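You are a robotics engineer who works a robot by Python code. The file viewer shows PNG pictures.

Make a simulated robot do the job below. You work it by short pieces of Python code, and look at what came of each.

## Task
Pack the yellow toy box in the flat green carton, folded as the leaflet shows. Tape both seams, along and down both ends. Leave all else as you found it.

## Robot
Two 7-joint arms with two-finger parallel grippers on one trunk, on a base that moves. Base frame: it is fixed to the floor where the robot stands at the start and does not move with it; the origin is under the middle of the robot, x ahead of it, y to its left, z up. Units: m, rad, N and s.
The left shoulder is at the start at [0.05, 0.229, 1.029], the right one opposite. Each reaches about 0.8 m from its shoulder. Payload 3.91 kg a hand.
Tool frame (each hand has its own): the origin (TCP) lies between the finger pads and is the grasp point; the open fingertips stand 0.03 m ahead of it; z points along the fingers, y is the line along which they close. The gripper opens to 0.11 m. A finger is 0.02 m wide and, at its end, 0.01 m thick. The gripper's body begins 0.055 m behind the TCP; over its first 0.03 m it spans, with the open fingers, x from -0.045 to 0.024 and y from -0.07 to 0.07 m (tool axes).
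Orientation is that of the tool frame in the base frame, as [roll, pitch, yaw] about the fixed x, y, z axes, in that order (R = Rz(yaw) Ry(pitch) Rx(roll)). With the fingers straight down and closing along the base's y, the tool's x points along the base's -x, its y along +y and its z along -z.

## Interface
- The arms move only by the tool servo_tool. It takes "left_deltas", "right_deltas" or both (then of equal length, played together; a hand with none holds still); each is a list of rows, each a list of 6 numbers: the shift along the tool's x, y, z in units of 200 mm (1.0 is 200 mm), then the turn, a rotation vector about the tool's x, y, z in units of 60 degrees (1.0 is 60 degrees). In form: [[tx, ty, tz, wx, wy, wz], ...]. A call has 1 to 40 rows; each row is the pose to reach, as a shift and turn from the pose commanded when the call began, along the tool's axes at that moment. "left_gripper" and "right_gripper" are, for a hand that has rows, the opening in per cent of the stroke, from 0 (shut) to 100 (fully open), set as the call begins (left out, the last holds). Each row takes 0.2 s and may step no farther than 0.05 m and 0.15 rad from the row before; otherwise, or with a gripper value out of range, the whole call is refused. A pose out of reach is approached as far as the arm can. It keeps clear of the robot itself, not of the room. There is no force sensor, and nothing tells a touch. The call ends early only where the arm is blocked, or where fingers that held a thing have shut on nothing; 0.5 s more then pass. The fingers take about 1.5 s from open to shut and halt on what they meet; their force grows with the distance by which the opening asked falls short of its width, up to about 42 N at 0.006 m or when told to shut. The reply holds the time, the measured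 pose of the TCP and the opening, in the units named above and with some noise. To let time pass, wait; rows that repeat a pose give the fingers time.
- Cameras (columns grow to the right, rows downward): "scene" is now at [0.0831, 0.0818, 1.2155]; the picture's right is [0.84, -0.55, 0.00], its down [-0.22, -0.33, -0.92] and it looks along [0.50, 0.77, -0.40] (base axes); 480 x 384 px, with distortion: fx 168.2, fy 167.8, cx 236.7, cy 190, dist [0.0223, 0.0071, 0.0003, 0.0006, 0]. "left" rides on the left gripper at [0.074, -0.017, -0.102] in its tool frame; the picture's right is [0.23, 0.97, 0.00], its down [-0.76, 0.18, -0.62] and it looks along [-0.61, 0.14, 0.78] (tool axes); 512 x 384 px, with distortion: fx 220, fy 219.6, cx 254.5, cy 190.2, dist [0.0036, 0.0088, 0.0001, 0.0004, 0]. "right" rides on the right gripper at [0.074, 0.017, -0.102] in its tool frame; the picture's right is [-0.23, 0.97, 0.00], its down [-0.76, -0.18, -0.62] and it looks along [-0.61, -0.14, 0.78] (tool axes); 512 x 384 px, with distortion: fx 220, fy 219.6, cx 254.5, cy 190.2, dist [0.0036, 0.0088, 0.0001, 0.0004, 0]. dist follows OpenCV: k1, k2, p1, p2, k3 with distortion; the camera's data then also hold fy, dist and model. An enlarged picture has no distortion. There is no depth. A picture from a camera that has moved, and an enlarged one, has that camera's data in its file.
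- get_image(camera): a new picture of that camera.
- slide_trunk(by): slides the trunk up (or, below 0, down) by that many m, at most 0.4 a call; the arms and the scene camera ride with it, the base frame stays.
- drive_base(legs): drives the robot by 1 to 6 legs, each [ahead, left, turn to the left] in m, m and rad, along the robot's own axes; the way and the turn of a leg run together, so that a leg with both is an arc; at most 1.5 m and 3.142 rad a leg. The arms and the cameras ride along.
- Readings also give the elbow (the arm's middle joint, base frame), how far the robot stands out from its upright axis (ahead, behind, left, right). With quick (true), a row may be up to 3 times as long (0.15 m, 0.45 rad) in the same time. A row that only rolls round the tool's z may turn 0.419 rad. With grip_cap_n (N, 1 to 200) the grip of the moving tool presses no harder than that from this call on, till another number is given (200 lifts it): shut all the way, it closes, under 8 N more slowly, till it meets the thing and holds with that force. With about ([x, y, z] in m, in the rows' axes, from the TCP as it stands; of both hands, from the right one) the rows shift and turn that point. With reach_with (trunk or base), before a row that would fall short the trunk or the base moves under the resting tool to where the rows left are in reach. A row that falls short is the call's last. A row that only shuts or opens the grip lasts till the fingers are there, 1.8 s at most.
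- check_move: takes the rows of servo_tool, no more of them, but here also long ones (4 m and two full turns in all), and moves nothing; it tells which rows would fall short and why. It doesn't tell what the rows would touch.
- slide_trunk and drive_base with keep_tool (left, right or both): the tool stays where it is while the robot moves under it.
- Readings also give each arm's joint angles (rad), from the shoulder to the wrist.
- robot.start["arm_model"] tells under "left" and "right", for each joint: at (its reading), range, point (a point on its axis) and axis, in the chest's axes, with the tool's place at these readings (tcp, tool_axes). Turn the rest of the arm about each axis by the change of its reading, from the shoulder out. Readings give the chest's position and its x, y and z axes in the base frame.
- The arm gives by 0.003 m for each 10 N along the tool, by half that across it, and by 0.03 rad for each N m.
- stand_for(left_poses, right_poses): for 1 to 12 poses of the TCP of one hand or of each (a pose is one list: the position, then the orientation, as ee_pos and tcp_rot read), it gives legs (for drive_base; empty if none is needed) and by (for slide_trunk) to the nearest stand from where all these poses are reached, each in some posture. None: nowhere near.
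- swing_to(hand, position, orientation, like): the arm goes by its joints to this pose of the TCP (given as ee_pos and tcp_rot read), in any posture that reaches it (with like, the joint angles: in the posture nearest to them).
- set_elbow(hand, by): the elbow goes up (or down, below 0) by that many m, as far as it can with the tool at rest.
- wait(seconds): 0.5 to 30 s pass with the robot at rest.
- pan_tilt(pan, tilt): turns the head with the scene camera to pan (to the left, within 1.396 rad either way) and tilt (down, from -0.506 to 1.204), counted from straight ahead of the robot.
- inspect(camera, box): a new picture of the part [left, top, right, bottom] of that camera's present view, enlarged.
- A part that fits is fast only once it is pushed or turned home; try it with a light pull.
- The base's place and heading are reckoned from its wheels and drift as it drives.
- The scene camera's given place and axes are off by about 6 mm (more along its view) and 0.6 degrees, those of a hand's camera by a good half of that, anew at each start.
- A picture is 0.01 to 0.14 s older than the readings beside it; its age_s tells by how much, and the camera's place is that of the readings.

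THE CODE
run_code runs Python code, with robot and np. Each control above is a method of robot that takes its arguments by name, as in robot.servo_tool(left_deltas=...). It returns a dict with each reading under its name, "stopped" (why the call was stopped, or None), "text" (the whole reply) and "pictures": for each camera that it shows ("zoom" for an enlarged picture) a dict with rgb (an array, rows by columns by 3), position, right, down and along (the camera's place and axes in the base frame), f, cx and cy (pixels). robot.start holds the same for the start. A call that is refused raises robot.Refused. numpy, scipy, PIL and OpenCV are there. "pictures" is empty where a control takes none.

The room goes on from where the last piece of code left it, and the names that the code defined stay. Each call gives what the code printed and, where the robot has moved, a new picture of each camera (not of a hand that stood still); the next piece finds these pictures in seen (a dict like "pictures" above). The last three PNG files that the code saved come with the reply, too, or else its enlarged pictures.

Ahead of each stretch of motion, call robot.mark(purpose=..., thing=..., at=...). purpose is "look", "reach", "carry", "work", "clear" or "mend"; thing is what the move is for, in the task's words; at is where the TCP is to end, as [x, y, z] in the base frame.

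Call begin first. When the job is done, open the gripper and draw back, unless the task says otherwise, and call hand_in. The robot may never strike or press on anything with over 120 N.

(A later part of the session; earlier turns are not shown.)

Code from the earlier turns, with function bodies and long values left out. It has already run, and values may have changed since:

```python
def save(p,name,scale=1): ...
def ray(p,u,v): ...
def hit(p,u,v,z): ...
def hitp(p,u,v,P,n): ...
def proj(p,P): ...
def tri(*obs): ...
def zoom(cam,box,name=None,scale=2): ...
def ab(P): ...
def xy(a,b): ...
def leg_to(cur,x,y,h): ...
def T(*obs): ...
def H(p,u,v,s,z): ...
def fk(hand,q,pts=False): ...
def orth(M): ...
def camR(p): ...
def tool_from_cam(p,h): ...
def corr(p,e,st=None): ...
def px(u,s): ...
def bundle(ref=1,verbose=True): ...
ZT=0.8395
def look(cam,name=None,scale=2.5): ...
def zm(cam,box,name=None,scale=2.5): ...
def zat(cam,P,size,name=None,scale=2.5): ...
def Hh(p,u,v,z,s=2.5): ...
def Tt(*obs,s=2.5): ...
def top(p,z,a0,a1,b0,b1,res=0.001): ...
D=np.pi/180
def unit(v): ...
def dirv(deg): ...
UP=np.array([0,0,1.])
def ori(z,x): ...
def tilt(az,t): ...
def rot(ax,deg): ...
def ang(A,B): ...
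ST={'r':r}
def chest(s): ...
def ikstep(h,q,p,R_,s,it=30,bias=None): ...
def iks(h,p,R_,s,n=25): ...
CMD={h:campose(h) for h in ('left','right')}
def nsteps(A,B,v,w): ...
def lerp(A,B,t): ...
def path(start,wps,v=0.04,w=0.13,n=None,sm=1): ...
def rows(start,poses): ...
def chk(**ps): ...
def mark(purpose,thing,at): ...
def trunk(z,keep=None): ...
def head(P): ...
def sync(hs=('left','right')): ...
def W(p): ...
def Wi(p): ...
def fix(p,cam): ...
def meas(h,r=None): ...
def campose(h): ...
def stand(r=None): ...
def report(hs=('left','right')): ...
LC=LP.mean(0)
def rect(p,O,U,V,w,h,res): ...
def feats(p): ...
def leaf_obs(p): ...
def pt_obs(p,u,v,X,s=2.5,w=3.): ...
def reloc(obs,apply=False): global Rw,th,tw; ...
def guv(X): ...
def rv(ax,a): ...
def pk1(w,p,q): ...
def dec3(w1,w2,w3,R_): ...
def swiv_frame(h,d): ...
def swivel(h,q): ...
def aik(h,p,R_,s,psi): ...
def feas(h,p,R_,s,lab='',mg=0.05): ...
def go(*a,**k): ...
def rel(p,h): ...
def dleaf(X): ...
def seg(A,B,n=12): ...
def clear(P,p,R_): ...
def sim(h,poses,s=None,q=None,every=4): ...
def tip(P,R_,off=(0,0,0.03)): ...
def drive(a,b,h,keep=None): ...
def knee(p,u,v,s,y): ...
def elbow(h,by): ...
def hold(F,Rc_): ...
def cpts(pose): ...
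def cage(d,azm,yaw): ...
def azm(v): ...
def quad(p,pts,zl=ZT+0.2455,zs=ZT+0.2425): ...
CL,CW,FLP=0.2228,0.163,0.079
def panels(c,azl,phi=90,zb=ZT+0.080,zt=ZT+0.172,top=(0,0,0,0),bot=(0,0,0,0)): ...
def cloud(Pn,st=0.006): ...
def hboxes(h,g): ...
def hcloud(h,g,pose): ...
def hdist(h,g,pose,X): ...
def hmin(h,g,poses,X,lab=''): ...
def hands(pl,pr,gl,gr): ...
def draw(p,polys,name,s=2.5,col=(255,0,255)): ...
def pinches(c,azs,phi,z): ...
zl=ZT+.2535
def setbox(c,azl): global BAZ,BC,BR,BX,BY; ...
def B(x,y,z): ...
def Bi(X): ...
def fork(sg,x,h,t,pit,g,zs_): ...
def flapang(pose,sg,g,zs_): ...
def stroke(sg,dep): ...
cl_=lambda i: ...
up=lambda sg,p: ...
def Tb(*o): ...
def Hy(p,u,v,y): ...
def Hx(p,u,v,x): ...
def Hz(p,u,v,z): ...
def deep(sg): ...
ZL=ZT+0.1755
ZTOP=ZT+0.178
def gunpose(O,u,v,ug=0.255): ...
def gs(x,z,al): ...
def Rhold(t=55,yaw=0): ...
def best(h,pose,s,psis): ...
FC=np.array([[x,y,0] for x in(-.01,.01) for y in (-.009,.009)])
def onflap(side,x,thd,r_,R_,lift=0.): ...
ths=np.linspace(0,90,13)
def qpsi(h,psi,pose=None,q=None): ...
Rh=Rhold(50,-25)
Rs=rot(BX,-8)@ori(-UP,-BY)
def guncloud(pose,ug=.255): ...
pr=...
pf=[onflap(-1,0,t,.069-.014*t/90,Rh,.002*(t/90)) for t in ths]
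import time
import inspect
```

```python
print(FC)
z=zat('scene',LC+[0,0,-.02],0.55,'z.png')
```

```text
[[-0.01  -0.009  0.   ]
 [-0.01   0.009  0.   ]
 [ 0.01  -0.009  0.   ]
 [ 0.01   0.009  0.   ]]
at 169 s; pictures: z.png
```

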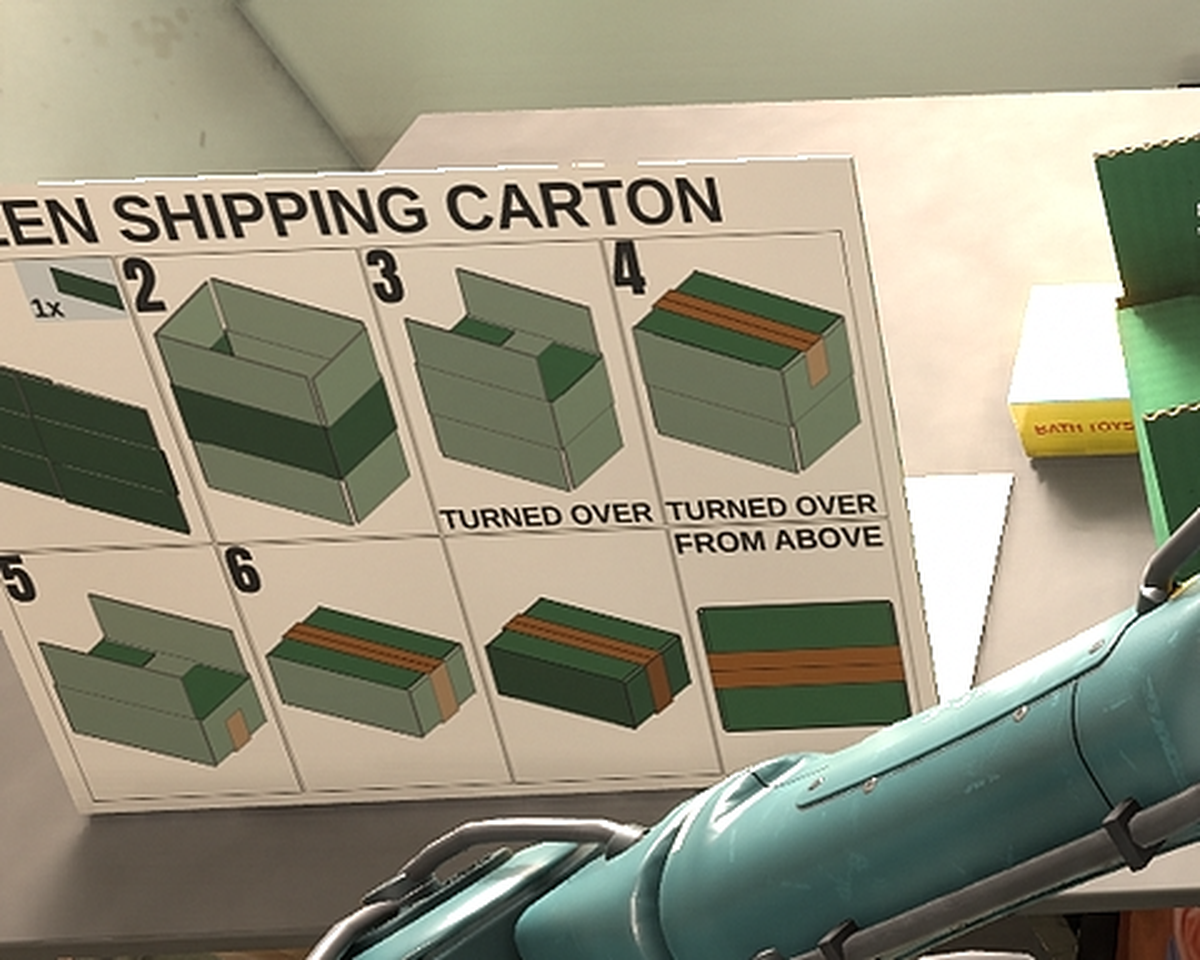

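```python
def rpress(y,t,dep): return tip(B(0,y,ZL-dep),rot(BX,-t)@ori(-UP,-BY))
far=cloud(panels(BC,BAZ,88,ZT+.08,ZL-.001,top=(0,110,0,110))[[7]])
res=[]
for y in (.025,.032,.04):
  for t in (0,4,8):
    P=rpress(y,t,.024); d1=min(hdist('right',.11,P,far).values()); C=hcloud('right',.11,P)
    for tl,yw,x in ((60,-25,0),(60,-25,.03),(65,-25,.0),(65,-25,.03),(60,-15,0),(65,-15,.02)):
        R_=Rhold(tl,yw); d2=min(min(hdist('left',0,onflap(-1,x,a,.069,R_),C).values()) for a in (0,20,35,50,60,75))
        res.append((y,t,tl,yw,x,round(d1*1e3),round(d2*1e3)))
for r_ in res: print(r_)
print(ZL-ZT,Bi(CMD['right'][0]+CMD['right'][1]@[0,0,.03])-[0,0,ZT],Bi(CMD['left'][0]+CMD['left'][1]@[0,0,.03])-[0,0,ZT])
print([ (k,np.round([j['range'] for j in robot.start['arm_model'][k]['joints']],2).tolist()) for k in ('left','right')] if 'joints' in robot.start['arm_model']['left'] else robot.start['arm_model']['left'].keys())
```

```text
(0.025, 0, 60, -25, 0, 11, -5)
(0.025, 0, 60, -25, 0.03, 11, -11)
(0.025, 0, 65, -25, 0.0, 11, 1)
(0.025, 0, 65, -25, 0.03, 11, -7)
(0.025, 0, 60, -15, 0, 11, -3)
(0.025, 0, 65, -15, 0.02, 11, 2)
(0.025, 4, 60, -25, 0, 3, 5)
(0.025, 4, 60, -25, 0.03, 3, -6)
(0.025, 4, 65, -25, 0.0, 3, 9)
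(0.025, 4, 65, -25, 0.03, 3, -3)
(0.025, 4, 60, -15, 0, 3, 7)
(0.025, 4, 65, -15, 0.02, 3, 7)
(0.025, 8, 60, -25, 0, -1, 11)
(0.025, 8, 60, -25, 0.03, -1, -1)
(0.025, 8, 65, -25, 0.0, -1, 17)
(0.025, 8, 65, -25, 0.03, -1, 7)
(0.025, 8, 60, -15, 0, -1, 15)
(0.025, 8, 65, -15, 0.02, -1, 17)
(0.032, 0, 60, -25, 0, 6, -2)
(0.032, 0, 60, -25, 0.03, 6, -8)
(0.032, 0, 65, -25, 0.0, 6, 5)
(0.032, 0, 65, -25, 0.03, 6, -2)
(0.032, 0, 60, -15, 0, 6, 0)
(0.032, 0, 65, -15, 0.02, 6, 5)
(0.032, 4, 60, -25, 0, 3, 8)
(0.032, 4, 60, -25, 0.03, 3, 0)
(0.032, 4, 65, -25, 0.0, 3, 15)
(0.032, 4, 65, -25, 0.03, 3, 2)
(0.032, 4, 60, -15, 0, 3, 10)
(0.032, 4, 65, -15, 0.02, 3, 14)
(0.032, 8, 60, -25, 0, 0, 17)
(0.032, 8, 60, -25, 0.03, 0, 5)
(0.032, 8, 65, -25, 0.0, 0, 24)
(0.032, 8, 65, -25, 0.03, 0, 12)
(0.032, 8, 60, -15, 0, 0, 20)
(0.032, 8, 65, -15, 0.02, 0, 23)
(0.04, 0, 60, -25, 0, 6, 2)
(0.04, 0, 60, -25, 0.03, 6, -5)
(0.04, 0, 65, -25, 0.0, 6, 9)
(0.04, 0, 65, -25, 0.03, 6, 3)
(0.04, 0, 60, -15, 0, 6, 5)
(0.04, 0, 65, -15, 0.02, 6, 8)
(0.04, 4, 60, -25, 0, 3, 12)
(0.04, 4, 60, -25, 0.03, 3, 5)
(0.04, 4, 65, -25, 0.0, 3, 18)
(0.04, 4, 65, -25, 0.03, 3, 9)
(0.04, 4, 60, -15, 0, 3, 15)
(0.04, 4, 65, -15, 0.02, 3, 19)
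(0.04, 8, 60, -25, 0, 1, 22)
(0.04, 8, 60, -25, 0.03, 1, 12)
(0.04, 8, 65, -25, 0.0, 1, 28)
(0.04, 8, 65, -25, 0.03, 1, 18)
(0.04, 8, 60, -15, 0, 1, 26)
(0.04, 8, 65, -15, 0.02, 1, 30)
0.1755000000000001 [-0.001  -0.      0.1725] [ 0.0012 -0.0836  0.2227]
dict_keys(['at', 'range', 'point', 'axis', 'slides', 'tcp', 'tool_axes'])
at 169 s; pictures: none, as the robot has not moved
```

```python
Rh=Rhold(64,-25); xl=-0.008
t0=Bi(CMD['right'][0]+CMD['right'][1]@[0,0,.03])
pr=path(CMD['right'],[rpress(0.003,7,-.013),rpress(.032,5,-.013),rpress(.032,4.5,.023)],n=7)
pl=path(CMD['left'],[onflap(-1,xl,0,.056,Rhold(57,-25),.008),onflap(-1,xl,0,.069,Rh,.004)],n=7)
pf=[onflap(-1,xl,a,.069,Rh) for a in (3,10,18,26)]
hands(pl+pf,pr,0,.11)
hmin('left',0,pl,cloud(panels(BC,BAZ,88,ZT+.08,ZL-.001,top=(0,90,0,90))))
q=sim('left',pl+pf+[onflap(-1,xl,a,.069,Rh) for a in (35,45,55,65,75,85,90)]); a=ST['short']; sim('right',pr)
assert a==0 and ST['short']==0
mark('mend','short flaps of the green carton',pr[-1][0])
go(left=pl,right=pr)
mark('work','near long flap of the green carton',onflap(-1,xl,88,.069,Rh)[0])
go(left=pf)
pl_=look('left'); pr_=look('right')
Pn=panels(BC,BAZ,88,ZT+.08,ZL-.001,top=(26,112,0,112))
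draw(pl_,Pn[:3],'l.png'); draw(pr_,Pn[[1,4,10]],'r.png'); draw(zat('scene',B(0,0,1.0),.5),Pn,'z.png')
```

```text
hand-hand left {'f+': (19, 10), 'f-': (21, 10), 'F+': (17, 10), 'F-': (20, 10), 'body': (41, 0), 'side': (47, 0), 'wrist': (69, 0), 'cam': (118, 10)}
 left {'f+': (0, 0), 'f-': (2, 0), 'F+': (14, 0), 'F-': (20, 0), 'body': (49, 0), 'side': (84, 0), 'wrist': (100, 0), 'cam': (120, 0)}
0 [0.664 0.378 1.083] q [ 0.77 -0.06 -1.28  2.06 -0.02 -1.79  1.  ] psi 42 elb [0.5  0.66 1.05] wr [0.52 0.4  1.2 ] 
4 [0.651 0.383 1.091] q [ 0.77  0.   -1.36  2.15 -0.15 -1.74  1.05] psi 44 elb [0.49 0.68 1.04] wr [0.49 0.41 1.19] 
8 [0.67  0.388 1.097] q [ 0.79  0.04 -1.35  2.13 -0.18 -1.66  1.06] psi 46 elb [0.49 0.69 1.05] wr [0.5  0.42 1.18] 
12 [0.708 0.398 1.083] q [ 0.81  0.08 -1.31  2.03 -0.14 -1.52  1.06] psi 48 elb [0.49 0.7  1.05] wr [0.54 0.43 1.17] 
16 [0.733 0.405 1.046] q [ 0.78  0.12 -1.33  1.92 -0.17 -1.37  1.09] psi 49 elb [0.48 0.71 1.05] wr [0.56 0.44 1.13] 
17 [0.734 0.405 1.04 ] q [ 0.77  0.12 -1.34  1.91 -0.17 -1.36  1.1 ] psi 49 elb [0.48 0.71 1.04] wr [0.57 0.44 1.12] 
left leaflet clearance [0.184 0.195 0.154] [ 0 17 17]
0 [0.78  0.398 1.051] q [ 1.84  0.45 -2.04  1.51 -1.19  1.33 -2.26] psi 114 elb [0.68 0.15 1.33] wr [0.8  0.4  1.24] 
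4 [0.806 0.404 1.045] q [ 1.81  0.42 -2.04  1.41 -1.22  1.31 -2.3 ] psi 114 elb [0.68 0.16 1.32] wr [0.82 0.41 1.23] 
6 [0.806 0.404 1.022] q [ 1.77  0.41 -2.06  1.4  -1.24  1.26 -2.29] psi 115 elb [0.68 0.16 1.31] wr [0.82 0.41 1.21] 
right leaflet clearance [0.452 0.183 0.131] [6 6 6]
left cmd [0.6528 0.3838 1.0967] | meas [-0.2  2.2 -1.4] cam [1.  1.2 0.9] fk [ 1.6 -1.6  1.7] rot [ 0.1 -0.2  0.1] open 0.0 elb [0.49 0.68 1.04] q [ 0.77  0.01 -1.38  2.15 -0.22 -1.71  1.06]
right cmd [0.8062 0.4043 1.0219] | meas [1.1 0.1 1.5] cam [ 0.9 -1.3  1.1] fk [ 2.6 -1.8  2.7] rot [-0.2 -0.3  0. ] open 0.1099 elb [0.68 0.16 1.31] q [ 1.77  0.42 -2.04  1.4  -1.25  1.28 -2.3 ]
t 171.4 stand [ 0.2772  0.4103 13.2464  1.2629]
left cmd [0.6905 0.3937 1.0926] | meas [-2.8 -1.4  1.1] cam [-3.2 -1.9  0.1] fk [-0.6 -3.5  1.1] rot [ 0.1 -0.2 -0. ] open 0.0 elb [0.49 0.69 1.05] q [ 0.8   0.04 -1.33  2.07 -0.16 -1.6   1.05]
t 172.6 stand [ 0.2772  0.4103 13.2464  1.2615]
at 173 s; pictures: scene, right, left, l.png, r.png, z.png
```

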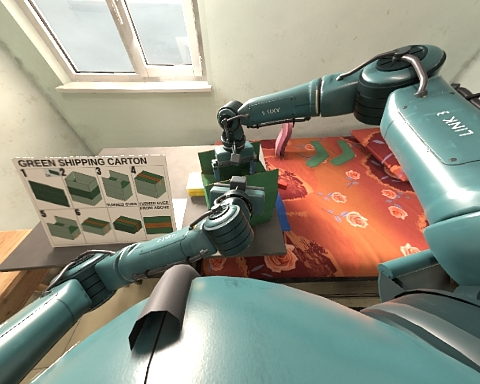

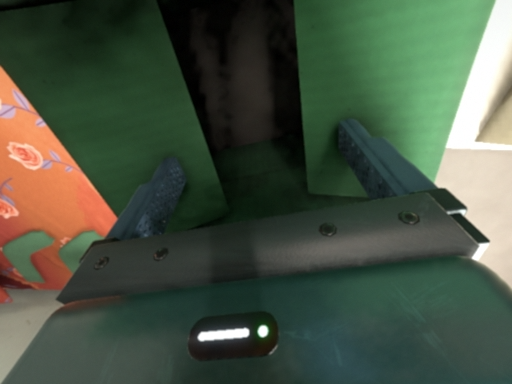

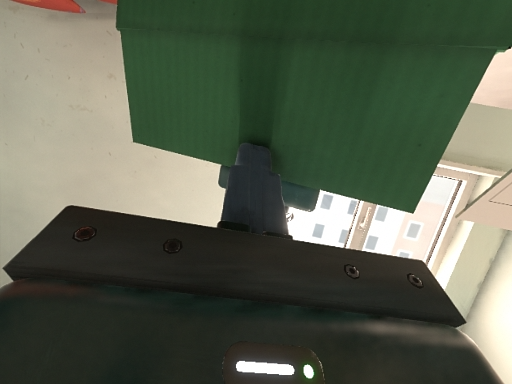

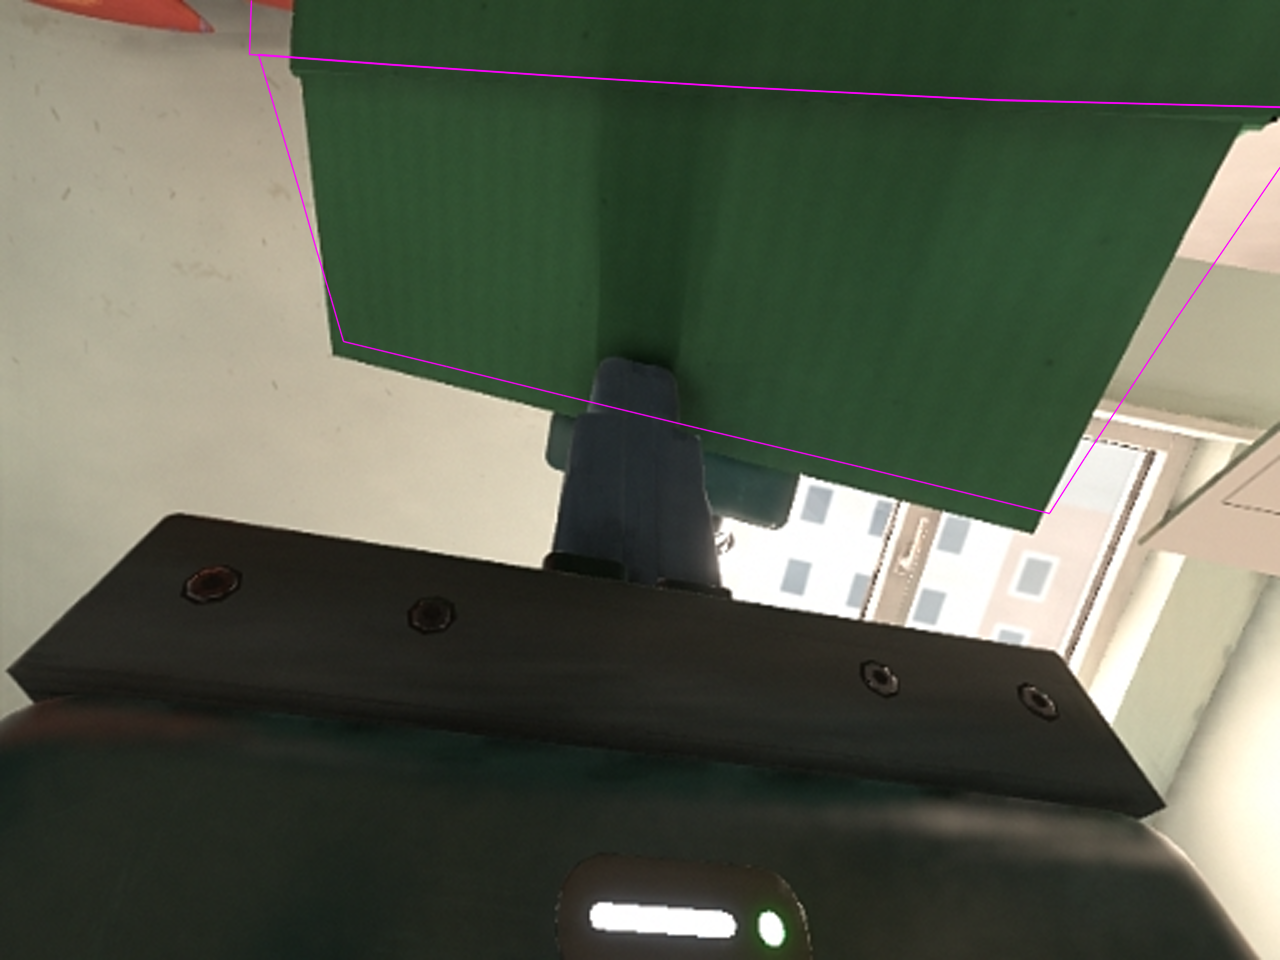

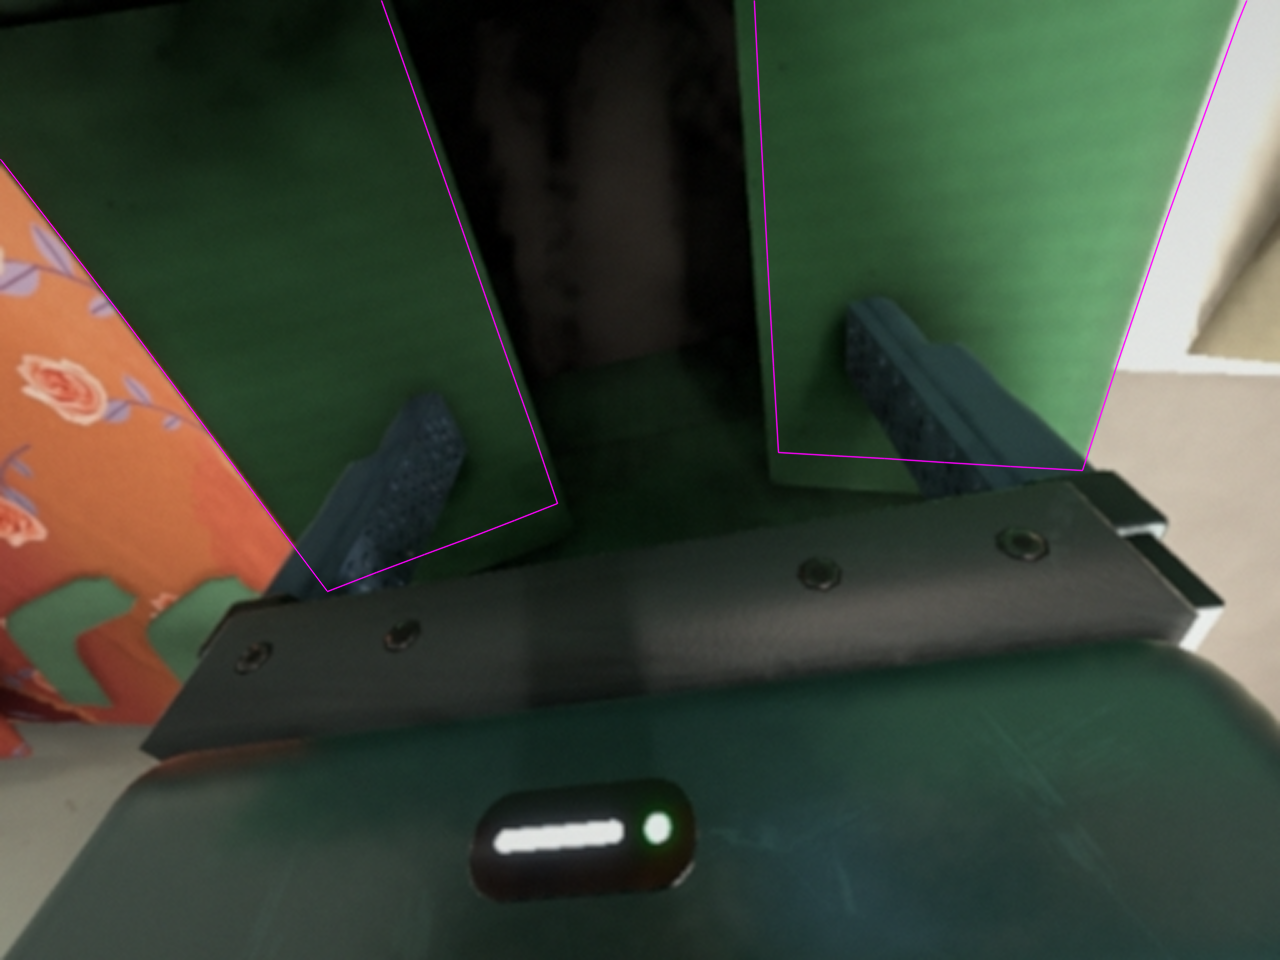

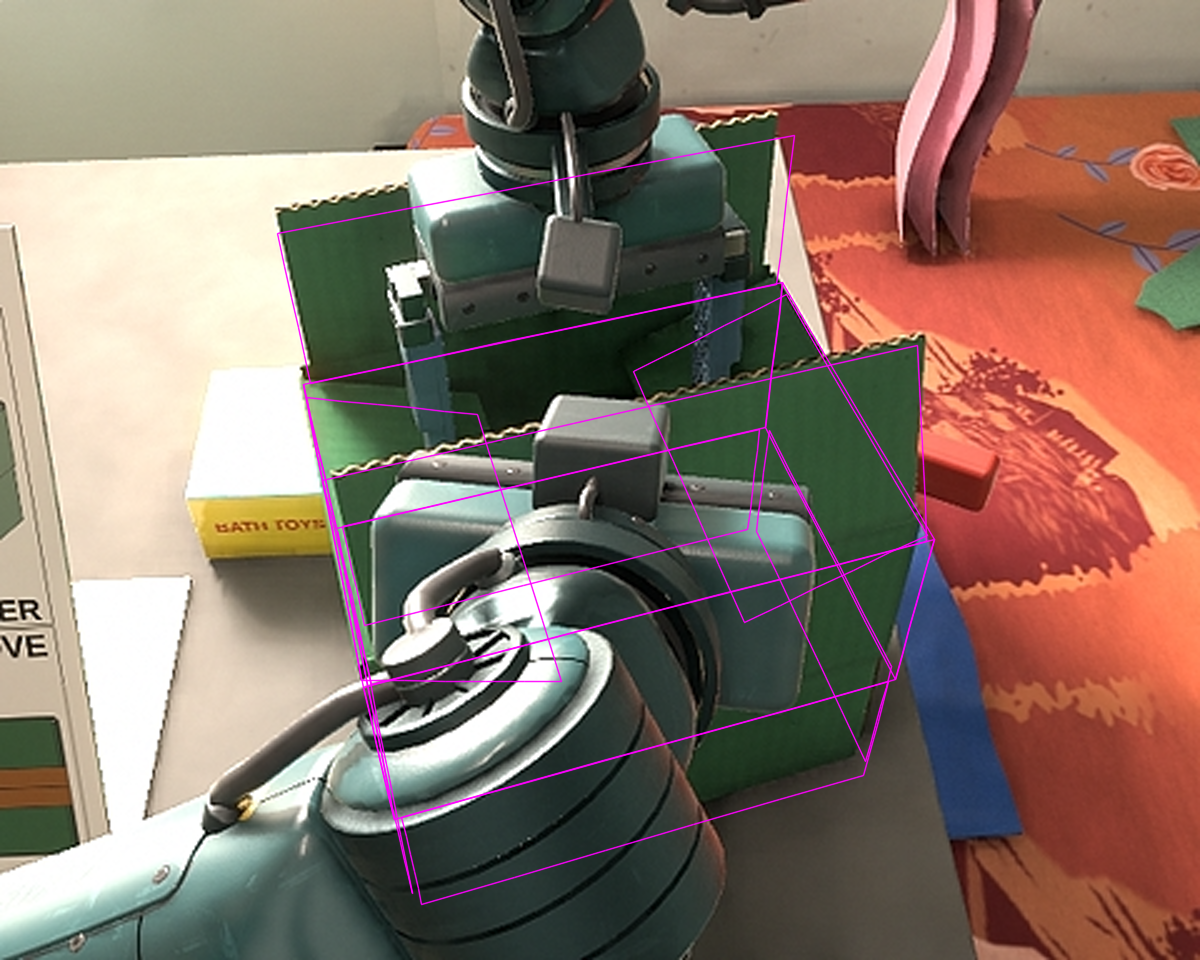

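```python
z=zat('scene',B(0,0,1.0),.5)
print('tip R',Tb((pl_,333,355),(z,925,337)),'tip L',Tb((pl_,1033,532),(z,330,474)))
print('hinge R',Hx(pl_,300,74,.1085),'hinge L',Hx(pl_,1243,127,-.1085), Hz(pl_,300,74,ZL-ZT) if False else '')
print('far top',Bi(Hh(z,276,210,zl)),Bi(Hh(z,777,114,zl)))
print('foot',Bi(Hh(z,860,758,ZT)),Bi(Hh(z,703,800,ZT)))
from scipy.optimize import least_squares
def flapfit(p,obs,side=-1,th0=20):
    "obs: (sx, r, u, v) corners of a long flap"
    def pts(x):
        o=[]
        for sx,r_,u,v in obs:
            l=np.array([sx*.1085,side*(CW/2)-side*np.sin(x[4]*D)*r_,np.cos(x[4]*D)*r_]); l=rot(UP,x[3])@l
            o.append(B(l[0]+x[0],l[1]+x[1],ZL+l[2]+x[2]))
        return np.array(o)
    f=lambda x:(proj(p,pts(x))-np.array([[px(o[2],2.5),px(o[3],2.5)] for o in obs])).ravel()
    s=least_squares(f,[0,0,0,0,th0],x_scale=[.001,.001,.001,1,1]); print('dx,dy,dz',(s.x[:3]*1e3).round(1),'yaw',s.x[3].round(1),'theta',s.x[4].round(1),'res',np.abs(s.fun).max().round(1)); return s.x
flapfit(pl_,[(1,0,300,74),(1,FLP,333,355),(-1,FLP,1033,532),(-1,0,1243,127)])
zat('scene',B(0.08,-.08,.9),.25,'z.png');
```

```text
tip R (array([ 0.1069, -0.0494,  0.2509]), 0.0002) tip L (array([-0.1089, -0.05  ,  0.2505]), 0.0001)
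hinge R [ 0.1085 -0.0673  0.1721] hinge L [-0.1085 -0.07    0.1721] 
far top [-0.1039  0.0967  1.093 ] [0.111  0.0983 1.093 ]
foot [ 0.1089 -0.072   0.8395] [ 0.028  -0.0702  0.8395]
dx,dy,dz [-1.  11.9 -2.5] yaw 1.2 theta 13.8 res 1.6
at 173 s; pictures: z.png
```

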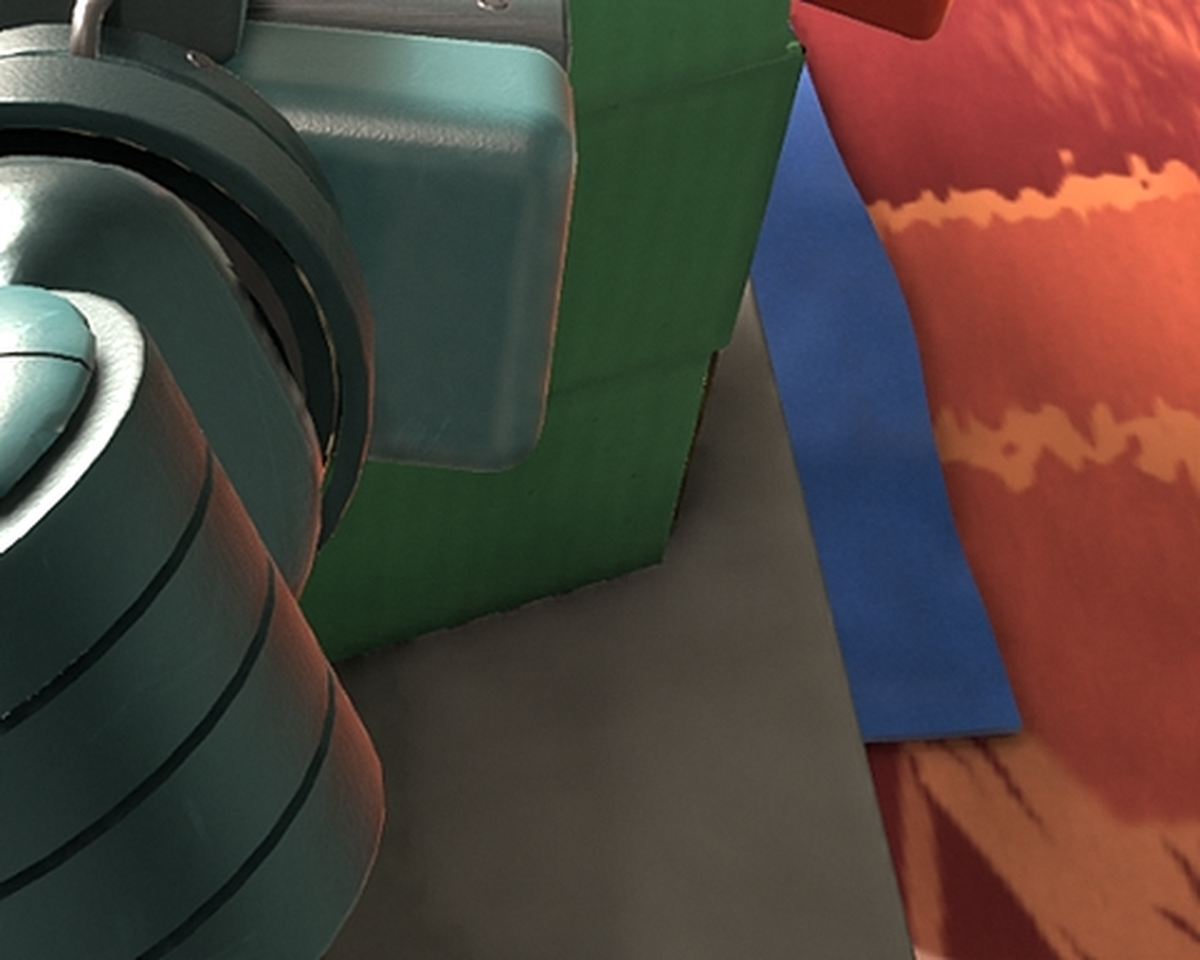

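```python
setbox(B(.001,.0125,0),BAZ+.6); ZH=ZT+.174
def pinchflap(thd,c=None,az=None,x=-.092,r_=.056,t=60,back=0.,out=0.):
    c=BC if c is None else np.array([c[0],c[1],0]); az=BAZ if az is None else az; X=dirv(az); Y=dirv(az+90); Q=rot(X,-thd)
    R_=Q@ori(X*np.sin(t*D)-UP*np.cos(t*D),-UP)
    return c-Y*CW/2+UP*ZH+X*x+Q@(UP*r_-Y*out)-R_[:,2]*back,R_
P0=pinchflap(4)
pl=path(CMD['left'],[tip(B(-.02,-.112,ZH+.072),Rhold(63,-38)),tip(B(-.06,-.10,ZH+.098),Rhold(61,-68)),tip(B(-.082,-.077,ZH+.098),P0[1]),P0],w=.125)
pr=[CMD['right']]*4+path(CMD['right'],[(CMD['right'][0]+UP*.014,CMD['right'][1])],n=len(pl)-4)
print(len(pl)); hands(pl,pr,.036,.11)
hmin('left',.036,pl[2:],cloud(panels(BC,BAZ,88,ZT+.08,ZH,top=(4,95,0,95)),.003))
q=sim('left',pl)
c1=np.array([.738,.387]); az1=-73
pq=[pinchflap(4+(63-4)*np.clip((s-.35)/.65,0,1),BC[:2]+(c1-BC[:2])*min(1,s/.5),BAZ+(az1-BAZ)*min(1,s/.5)) for s in np.linspace(0,1,15)[1:]]
q=sim('left',pq,q=q)
hands([pinchflap(a) for a in range(0,70,8)],pr[-1:],.003,.11)
hmin('left',.003,[pinchflap(63)],cloud(panels(BC,BAZ,88,ZT+.08,ZH,top=(63,90,0,90))[[7,9,10]],.003))
o=(BC.copy(),BAZ); setbox(c1,az1)
print('gun-leaflet',[round(dleaf(guncloud(gs(-.126,ZTOP-d,11))).min(),3) for d in (.06,.03,0)],[B(sx*.113,-.083,0)[:2] for sx in (-1,1)]); setbox(*o)
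```

```text
11
hand-hand left {'f+': (15, 3), 'f-': (34, 0), 'F+': (23, 0), 'F-': (44, 0), 'body': (66, 0), 'side': (79, 0), 'wrist': (103, 0), 'cam': (135, 0)}
 left {'f+': (6, 2), 'f-': (18, 8), 'F+': (15, 7), 'F-': (18, 8), 'body': (27, 8), 'side': (51, 8), 'wrist': (72, 8), 'cam': (84, 8)}
0 [0.668 0.396 1.096] q [ 0.8   0.13 -1.32  2.19 -0.08 -1.55  1.  ] psi 48 elb [0.49 0.72 1.05] wr [0.51 0.45 1.18] 
4 [0.654 0.436 1.119] q [ 0.93  0.49 -1.18  2.31  0.55 -1.08  0.65] psi 60 elb [0.47 0.82 1.1 ] wr [0.54 0.55 1.21] 
8 [0.679 0.474 1.121] q [ 1.15  0.68 -1.23  2.02  1.61 -0.75 -0.29] psi 72 elb [0.46 0.87 1.16] wr [0.63 0.63 1.22] 
10 [0.686 0.466 1.069] q [ 1.05  0.62 -1.26  1.9   1.68 -0.74 -0.51] psi 71 elb [0.46 0.86 1.14] wr [0.65 0.63 1.16] 
left leaflet clearance [0.191 0.124 0.079] [ 0 10 10]
0 [0.679 0.464 1.069] q [ 1.05  0.63 -1.27  1.93  1.66 -0.73 -0.48] psi 71 elb [0.46 0.86 1.14] wr [0.64 0.62 1.16] 
4 [0.652 0.456 1.069] q [ 1.04  0.67 -1.3   2.04  1.54 -0.69 -0.34] psi 72 elb [0.45 0.87 1.14] wr [0.61 0.62 1.16] 
8 [0.66  0.459 1.062] q [ 1.    0.61 -1.24  1.83  1.96 -0.84 -0.37] psi 69 elb [0.46 0.85 1.12] wr [0.66 0.63 1.14] 
12 [0.678 0.465 1.044] q [ 0.94  0.51 -1.2   1.56  2.26 -1.04 -0.33] psi 66 elb [0.47 0.83 1.1 ] wr [0.71 0.65 1.1 ] 
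13 [0.681 0.466 1.039] q [ 0.92  0.48 -1.19  1.49  2.32 -1.09 -0.31] psi 66 elb [0.47 0.82 1.1 ] wr [0.71 0.65 1.08] 
left leaflet clearance [0.233 0.027 0.047] [13 13 13]
hand-hand left {'f+': (34, 8), 'f-': (40, 8), 'F+': (32, 8), 'F-': (39, 8), 'body': (56, 8), 'side': (65, 7), 'wrist': (90, 7), 'cam': (132, 8)}
 left {'f+': (8, 0), 'f-': (19, 0), 'F+': (9, 0), 'F-': (25, 0), 'body': (17, 0), 'side': (44, 0), 'wrist': (59, 0), 'cam': (85, 0)}
gun-leaflet [np.float64(0.044), np.float64(0.059), np.float64(0.073)] [array([0.6256, 0.4708]), array([0.6917, 0.2547])]
at 173 s; pictures: none, as the robot has not moved
```

```python
pinchflap.__defaults__=(None,None,-.092,.058,68,0.,0.)
P0=pinchflap(4)
pl=path(CMD['left'],[tip(B(-.025,-.114,ZH+.076),Rhold(65,-38)),tip(B(-.07,-.104,ZH+.102),Rhold(67,-68)),tip(B(-.086,-.077,ZH+.10),P0[1]),P0],w=.125)
pr=[CMD['right']]*4+path(CMD['right'],[(CMD['right'][0]+UP*.014,CMD['right'][1])],n=len(pl)-4)
hands(pl,pr,.034,.11)
hmin('left',.034,pl[2:],cloud(panels(BC,BAZ,88,ZT+.08,ZH,top=(4,95,0,95)),.003))
q=sim('left',pl,every=20); assert ST['short']==0
mark('mend','near long flap of the green carton',P0[0])
go(left=pl,right=pr,lg=.034)
pl_=look('left'); Pn=panels(BC,BAZ,88,ZT+.08,ZH,top=(4,98,0,98))
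draw(pl_,Pn[[0,1,7,9,10]],'l.png'); z=zat('scene',B(0,0,1.0),.5); draw(z,Pn[[0,1,2,7]],'z.png')
```

```text
hand-hand left {'f+': (20, 3), 'f-': (33, 0), 'F+': (24, 0), 'F-': (44, 0), 'body': (69, 0), 'side': (83, 0), 'wrist': (107, 0), 'cam': (137, 0)}
 left {'f+': (11, 2), 'f-': (17, 8), 'F+': (14, 7), 'F-': (17, 8), 'body': (29, 8), 'side': (53, 8), 'wrist': (74, 8), 'cam': (83, 8)}
0 [0.666 0.399 1.098] q [ 0.8   0.14 -1.33  2.2  -0.1  -1.54  1.01] psi 48 elb [0.49 0.72 1.05] wr [0.5  0.45 1.18] 
10 [0.686 0.466 1.071] q [ 1.11  0.68 -1.4   1.89  1.94 -0.53 -0.74] psi 78 elb [0.46 0.87 1.15] wr [0.64 0.64 1.14] 
left leaflet clearance [0.192 0.118 0.074] [ 0 10 10]
left cmd [0.6862 0.4658 1.0714] | meas [ 1.5  0.2 -0.5] cam [ 1.2 -0.8 -0.7] fk [ 3.2 -2.5  0.3] rot [ 0.  -0.1 -0. ] open 0.0341 elb [0.45 0.87 1.14] q [ 1.07  0.66 -1.35  1.88  1.89 -0.56 -0.72]
right cmd [0.8062 0.4043 1.0359] | meas [ 1.3  0.7 -0.1] cam [ 0.3 -0.4 -0.2] fk [ 2.2 -2.3 -0.8] rot [-0.1  0.2  0.1] open 0.1095 elb [0.68 0.16 1.31] q [ 1.78  0.42 -2.03  1.4  -1.24  1.3  -2.3 ]
t 175.2 stand [ 0.2772  0.4103 13.2464  1.2609]
at 175 s; pictures: scene, right, left, l.png, z.png
```

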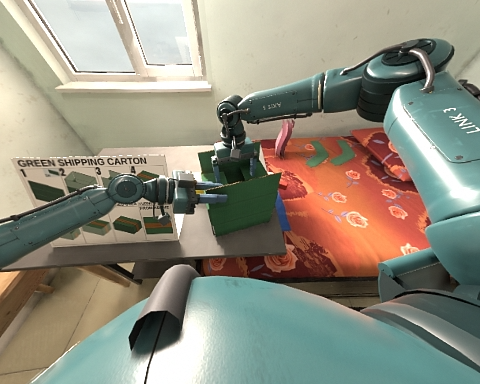

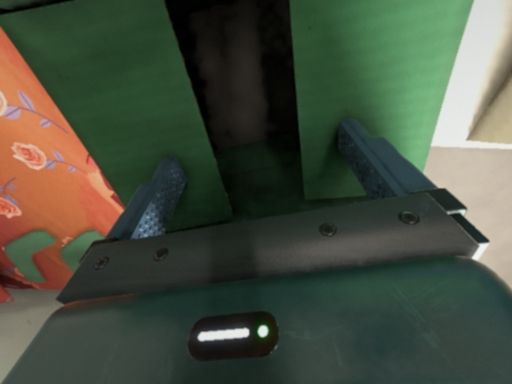

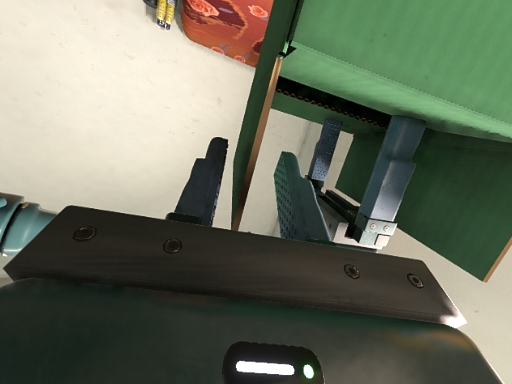

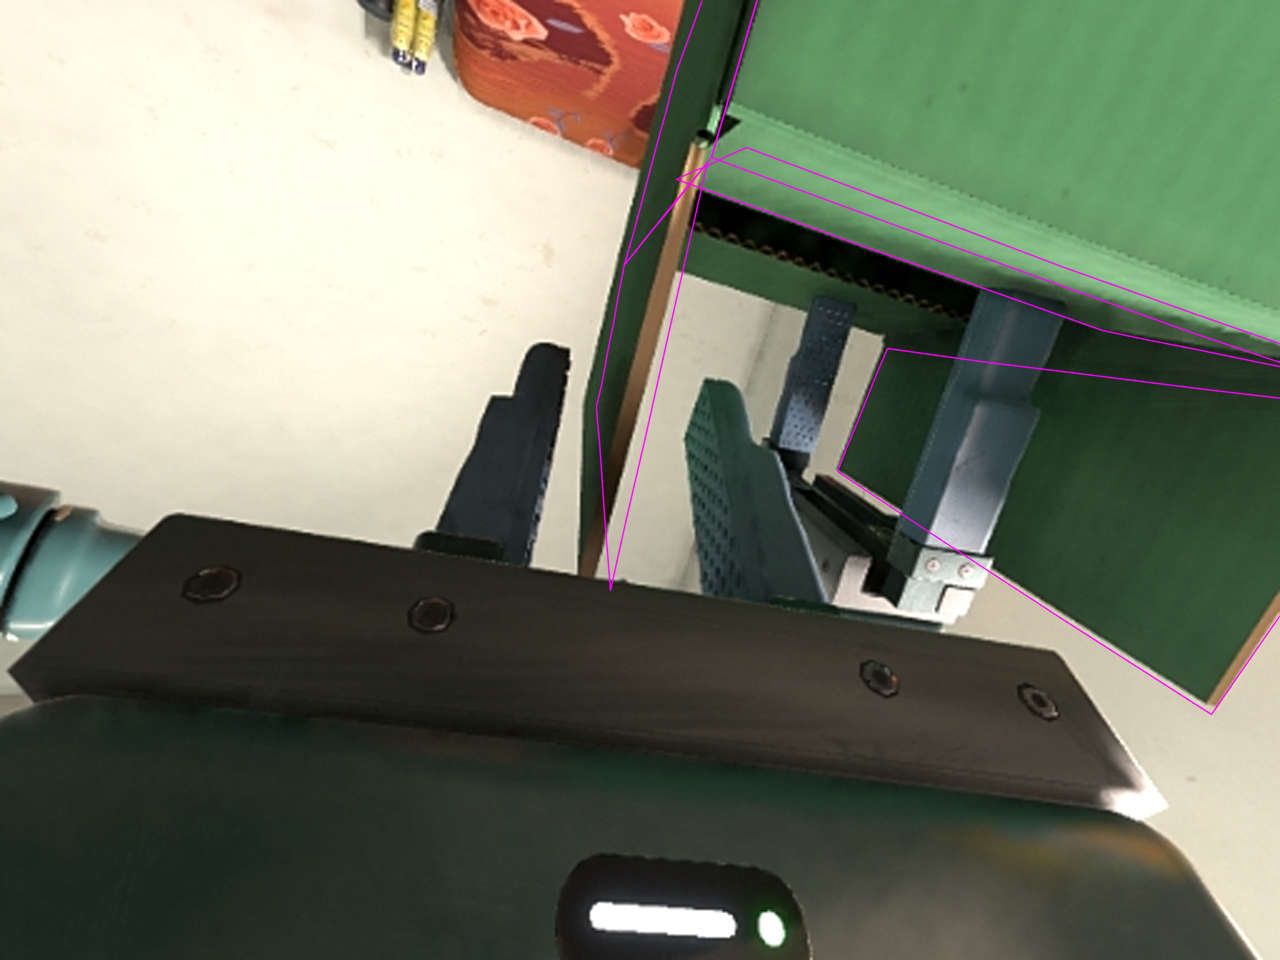

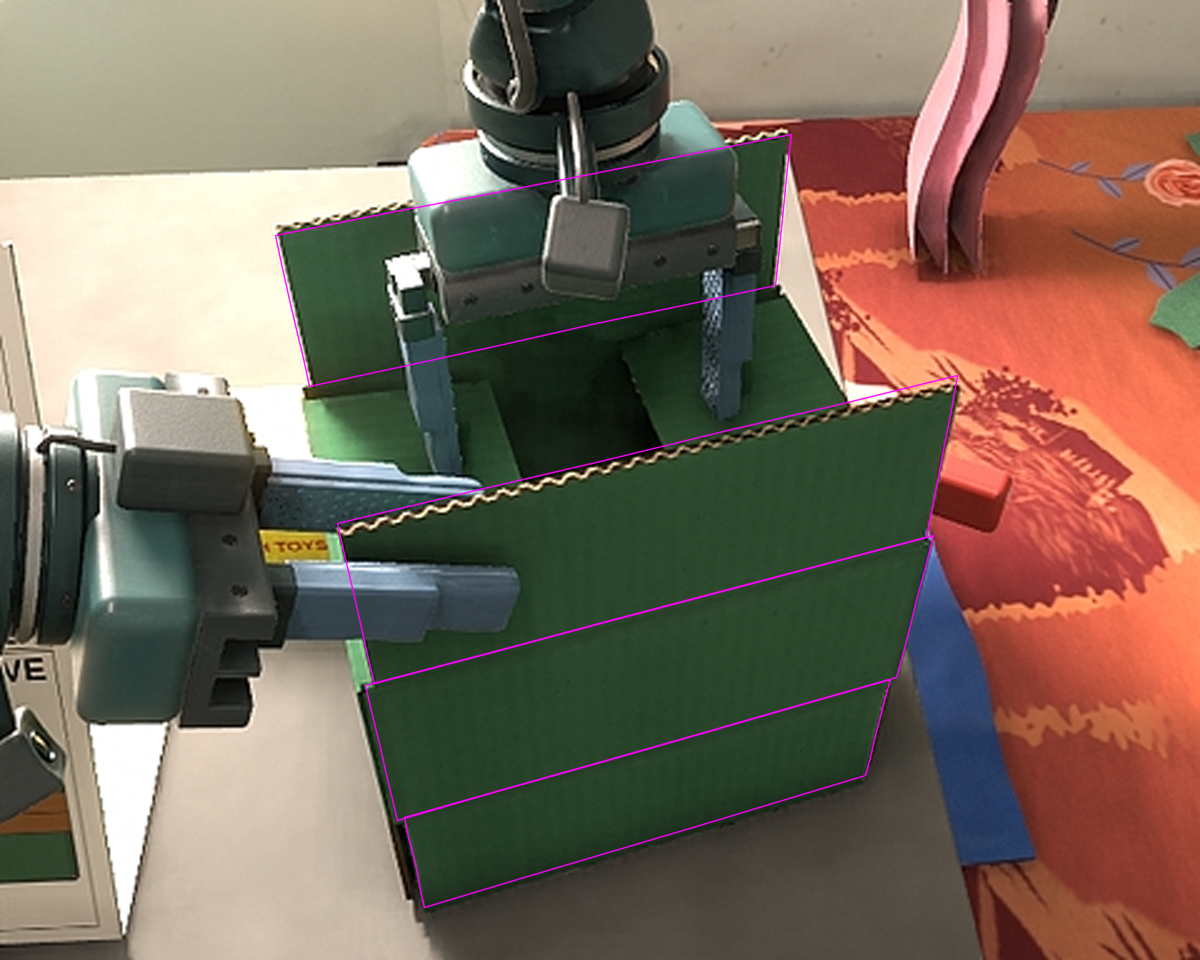

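```python
ZH=ZT+.173
P1=pinchflap(1)
go(left=[P1],lg=0,quiet=True)
print(ST['r']['left_opening'],ST['r']['time'])
if ST['r']['left_opening']>.005: go(left=[P1],lg=0,quiet=True)
sm_=lambda s:(lambda t:t*t*(3-2*t))(np.clip(s,0,1))
S=np.linspace(0,1,16)[1:]
cs=[(BC[:2]+(c1-BC[:2])*sm_(s/.5),BAZ+(az1-BAZ)*sm_(s/.5)) for s in S]
pq=[pinchflap(1+65*np.clip((s-.33)/.67,0,1),*c) for s,c in zip(S,cs)]
def ride(P,c,az,dz=0):
    Q=rot(UP,az-BAZ); return np.array([c[0],c[1],dz])+Q@(P[0]-BC),Q@P[1]
pr=[ride(CMD['right'],*c) for c in cs]
hands(pq,pr,.003,.11); sim('left',pq,every=20); assert ST['short']==0
mark('work','near long flap of the green carton',pq[-1][0])
go(left=pq,right=pr)
setbox(c1,az1)
pl_=look('left'); Pn=panels(BC,BAZ,88,ZT+.08,ZH,top=(64,98,0,98))
draw(pl_,Pn[[0,1,7,9,10]],'l.png'); z=zat('scene',B(0,0,1.0),.5); draw(z,Pn[[0,1,2,7]],'z.png')
```

```text
0.0029 176.0
hand-hand left {'f+': (32, 14), 'f-': (37, 14), 'F+': (30, 14), 'F-': (36, 14), 'body': (63, 12), 'side': (76, 11), 'wrist': (100, 12), 'cam': (135, 14)}
0 [0.681 0.464 1.07 ] q [ 1.07  0.68 -1.37  1.93  1.84 -0.52 -0.71] psi 76 elb [0.45 0.87 1.14] wr [0.64 0.63 1.14] 
14 [0.684 0.467 1.036] q [ 0.93  0.55 -1.29  1.55  2.48 -0.91 -0.38] psi 71 elb [0.46 0.84 1.1 ] wr [0.69 0.65 1.07] 
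left leaflet clearance [0.244 0.035 0.047] [14 14 14]
left cmd [0.6838 0.4666 1.0361] | meas [0.7 0.5 0.8] cam [ 0.7  0.2 -0.1] fk [ 2.2 -2.6  0.6] rot [ 0.2 -0.1 -0.1] open 0.0028 elb [0.46 0.84 1.1 ] q [ 0.93  0.53 -1.28  1.54  2.47 -0.91 -0.38]
right cmd [0.7587 0.3941 1.0359] | meas [ 1.5 -0.   0.8] cam [ 1.4 -0.3  1.7] fk [ 3.  -2.5  0.3] rot [-0.   0.3 -0.4] open 0.1096 elb [0.67 0.13 1.33] q [ 1.84  0.5  -2.06  1.64 -1.27  1.26 -2.18]
t 179.6 stand [ 0.2772  0.4103 13.2464  1.2605]
at 180 s; pictures: scene, right, left, l.png, z.png
```

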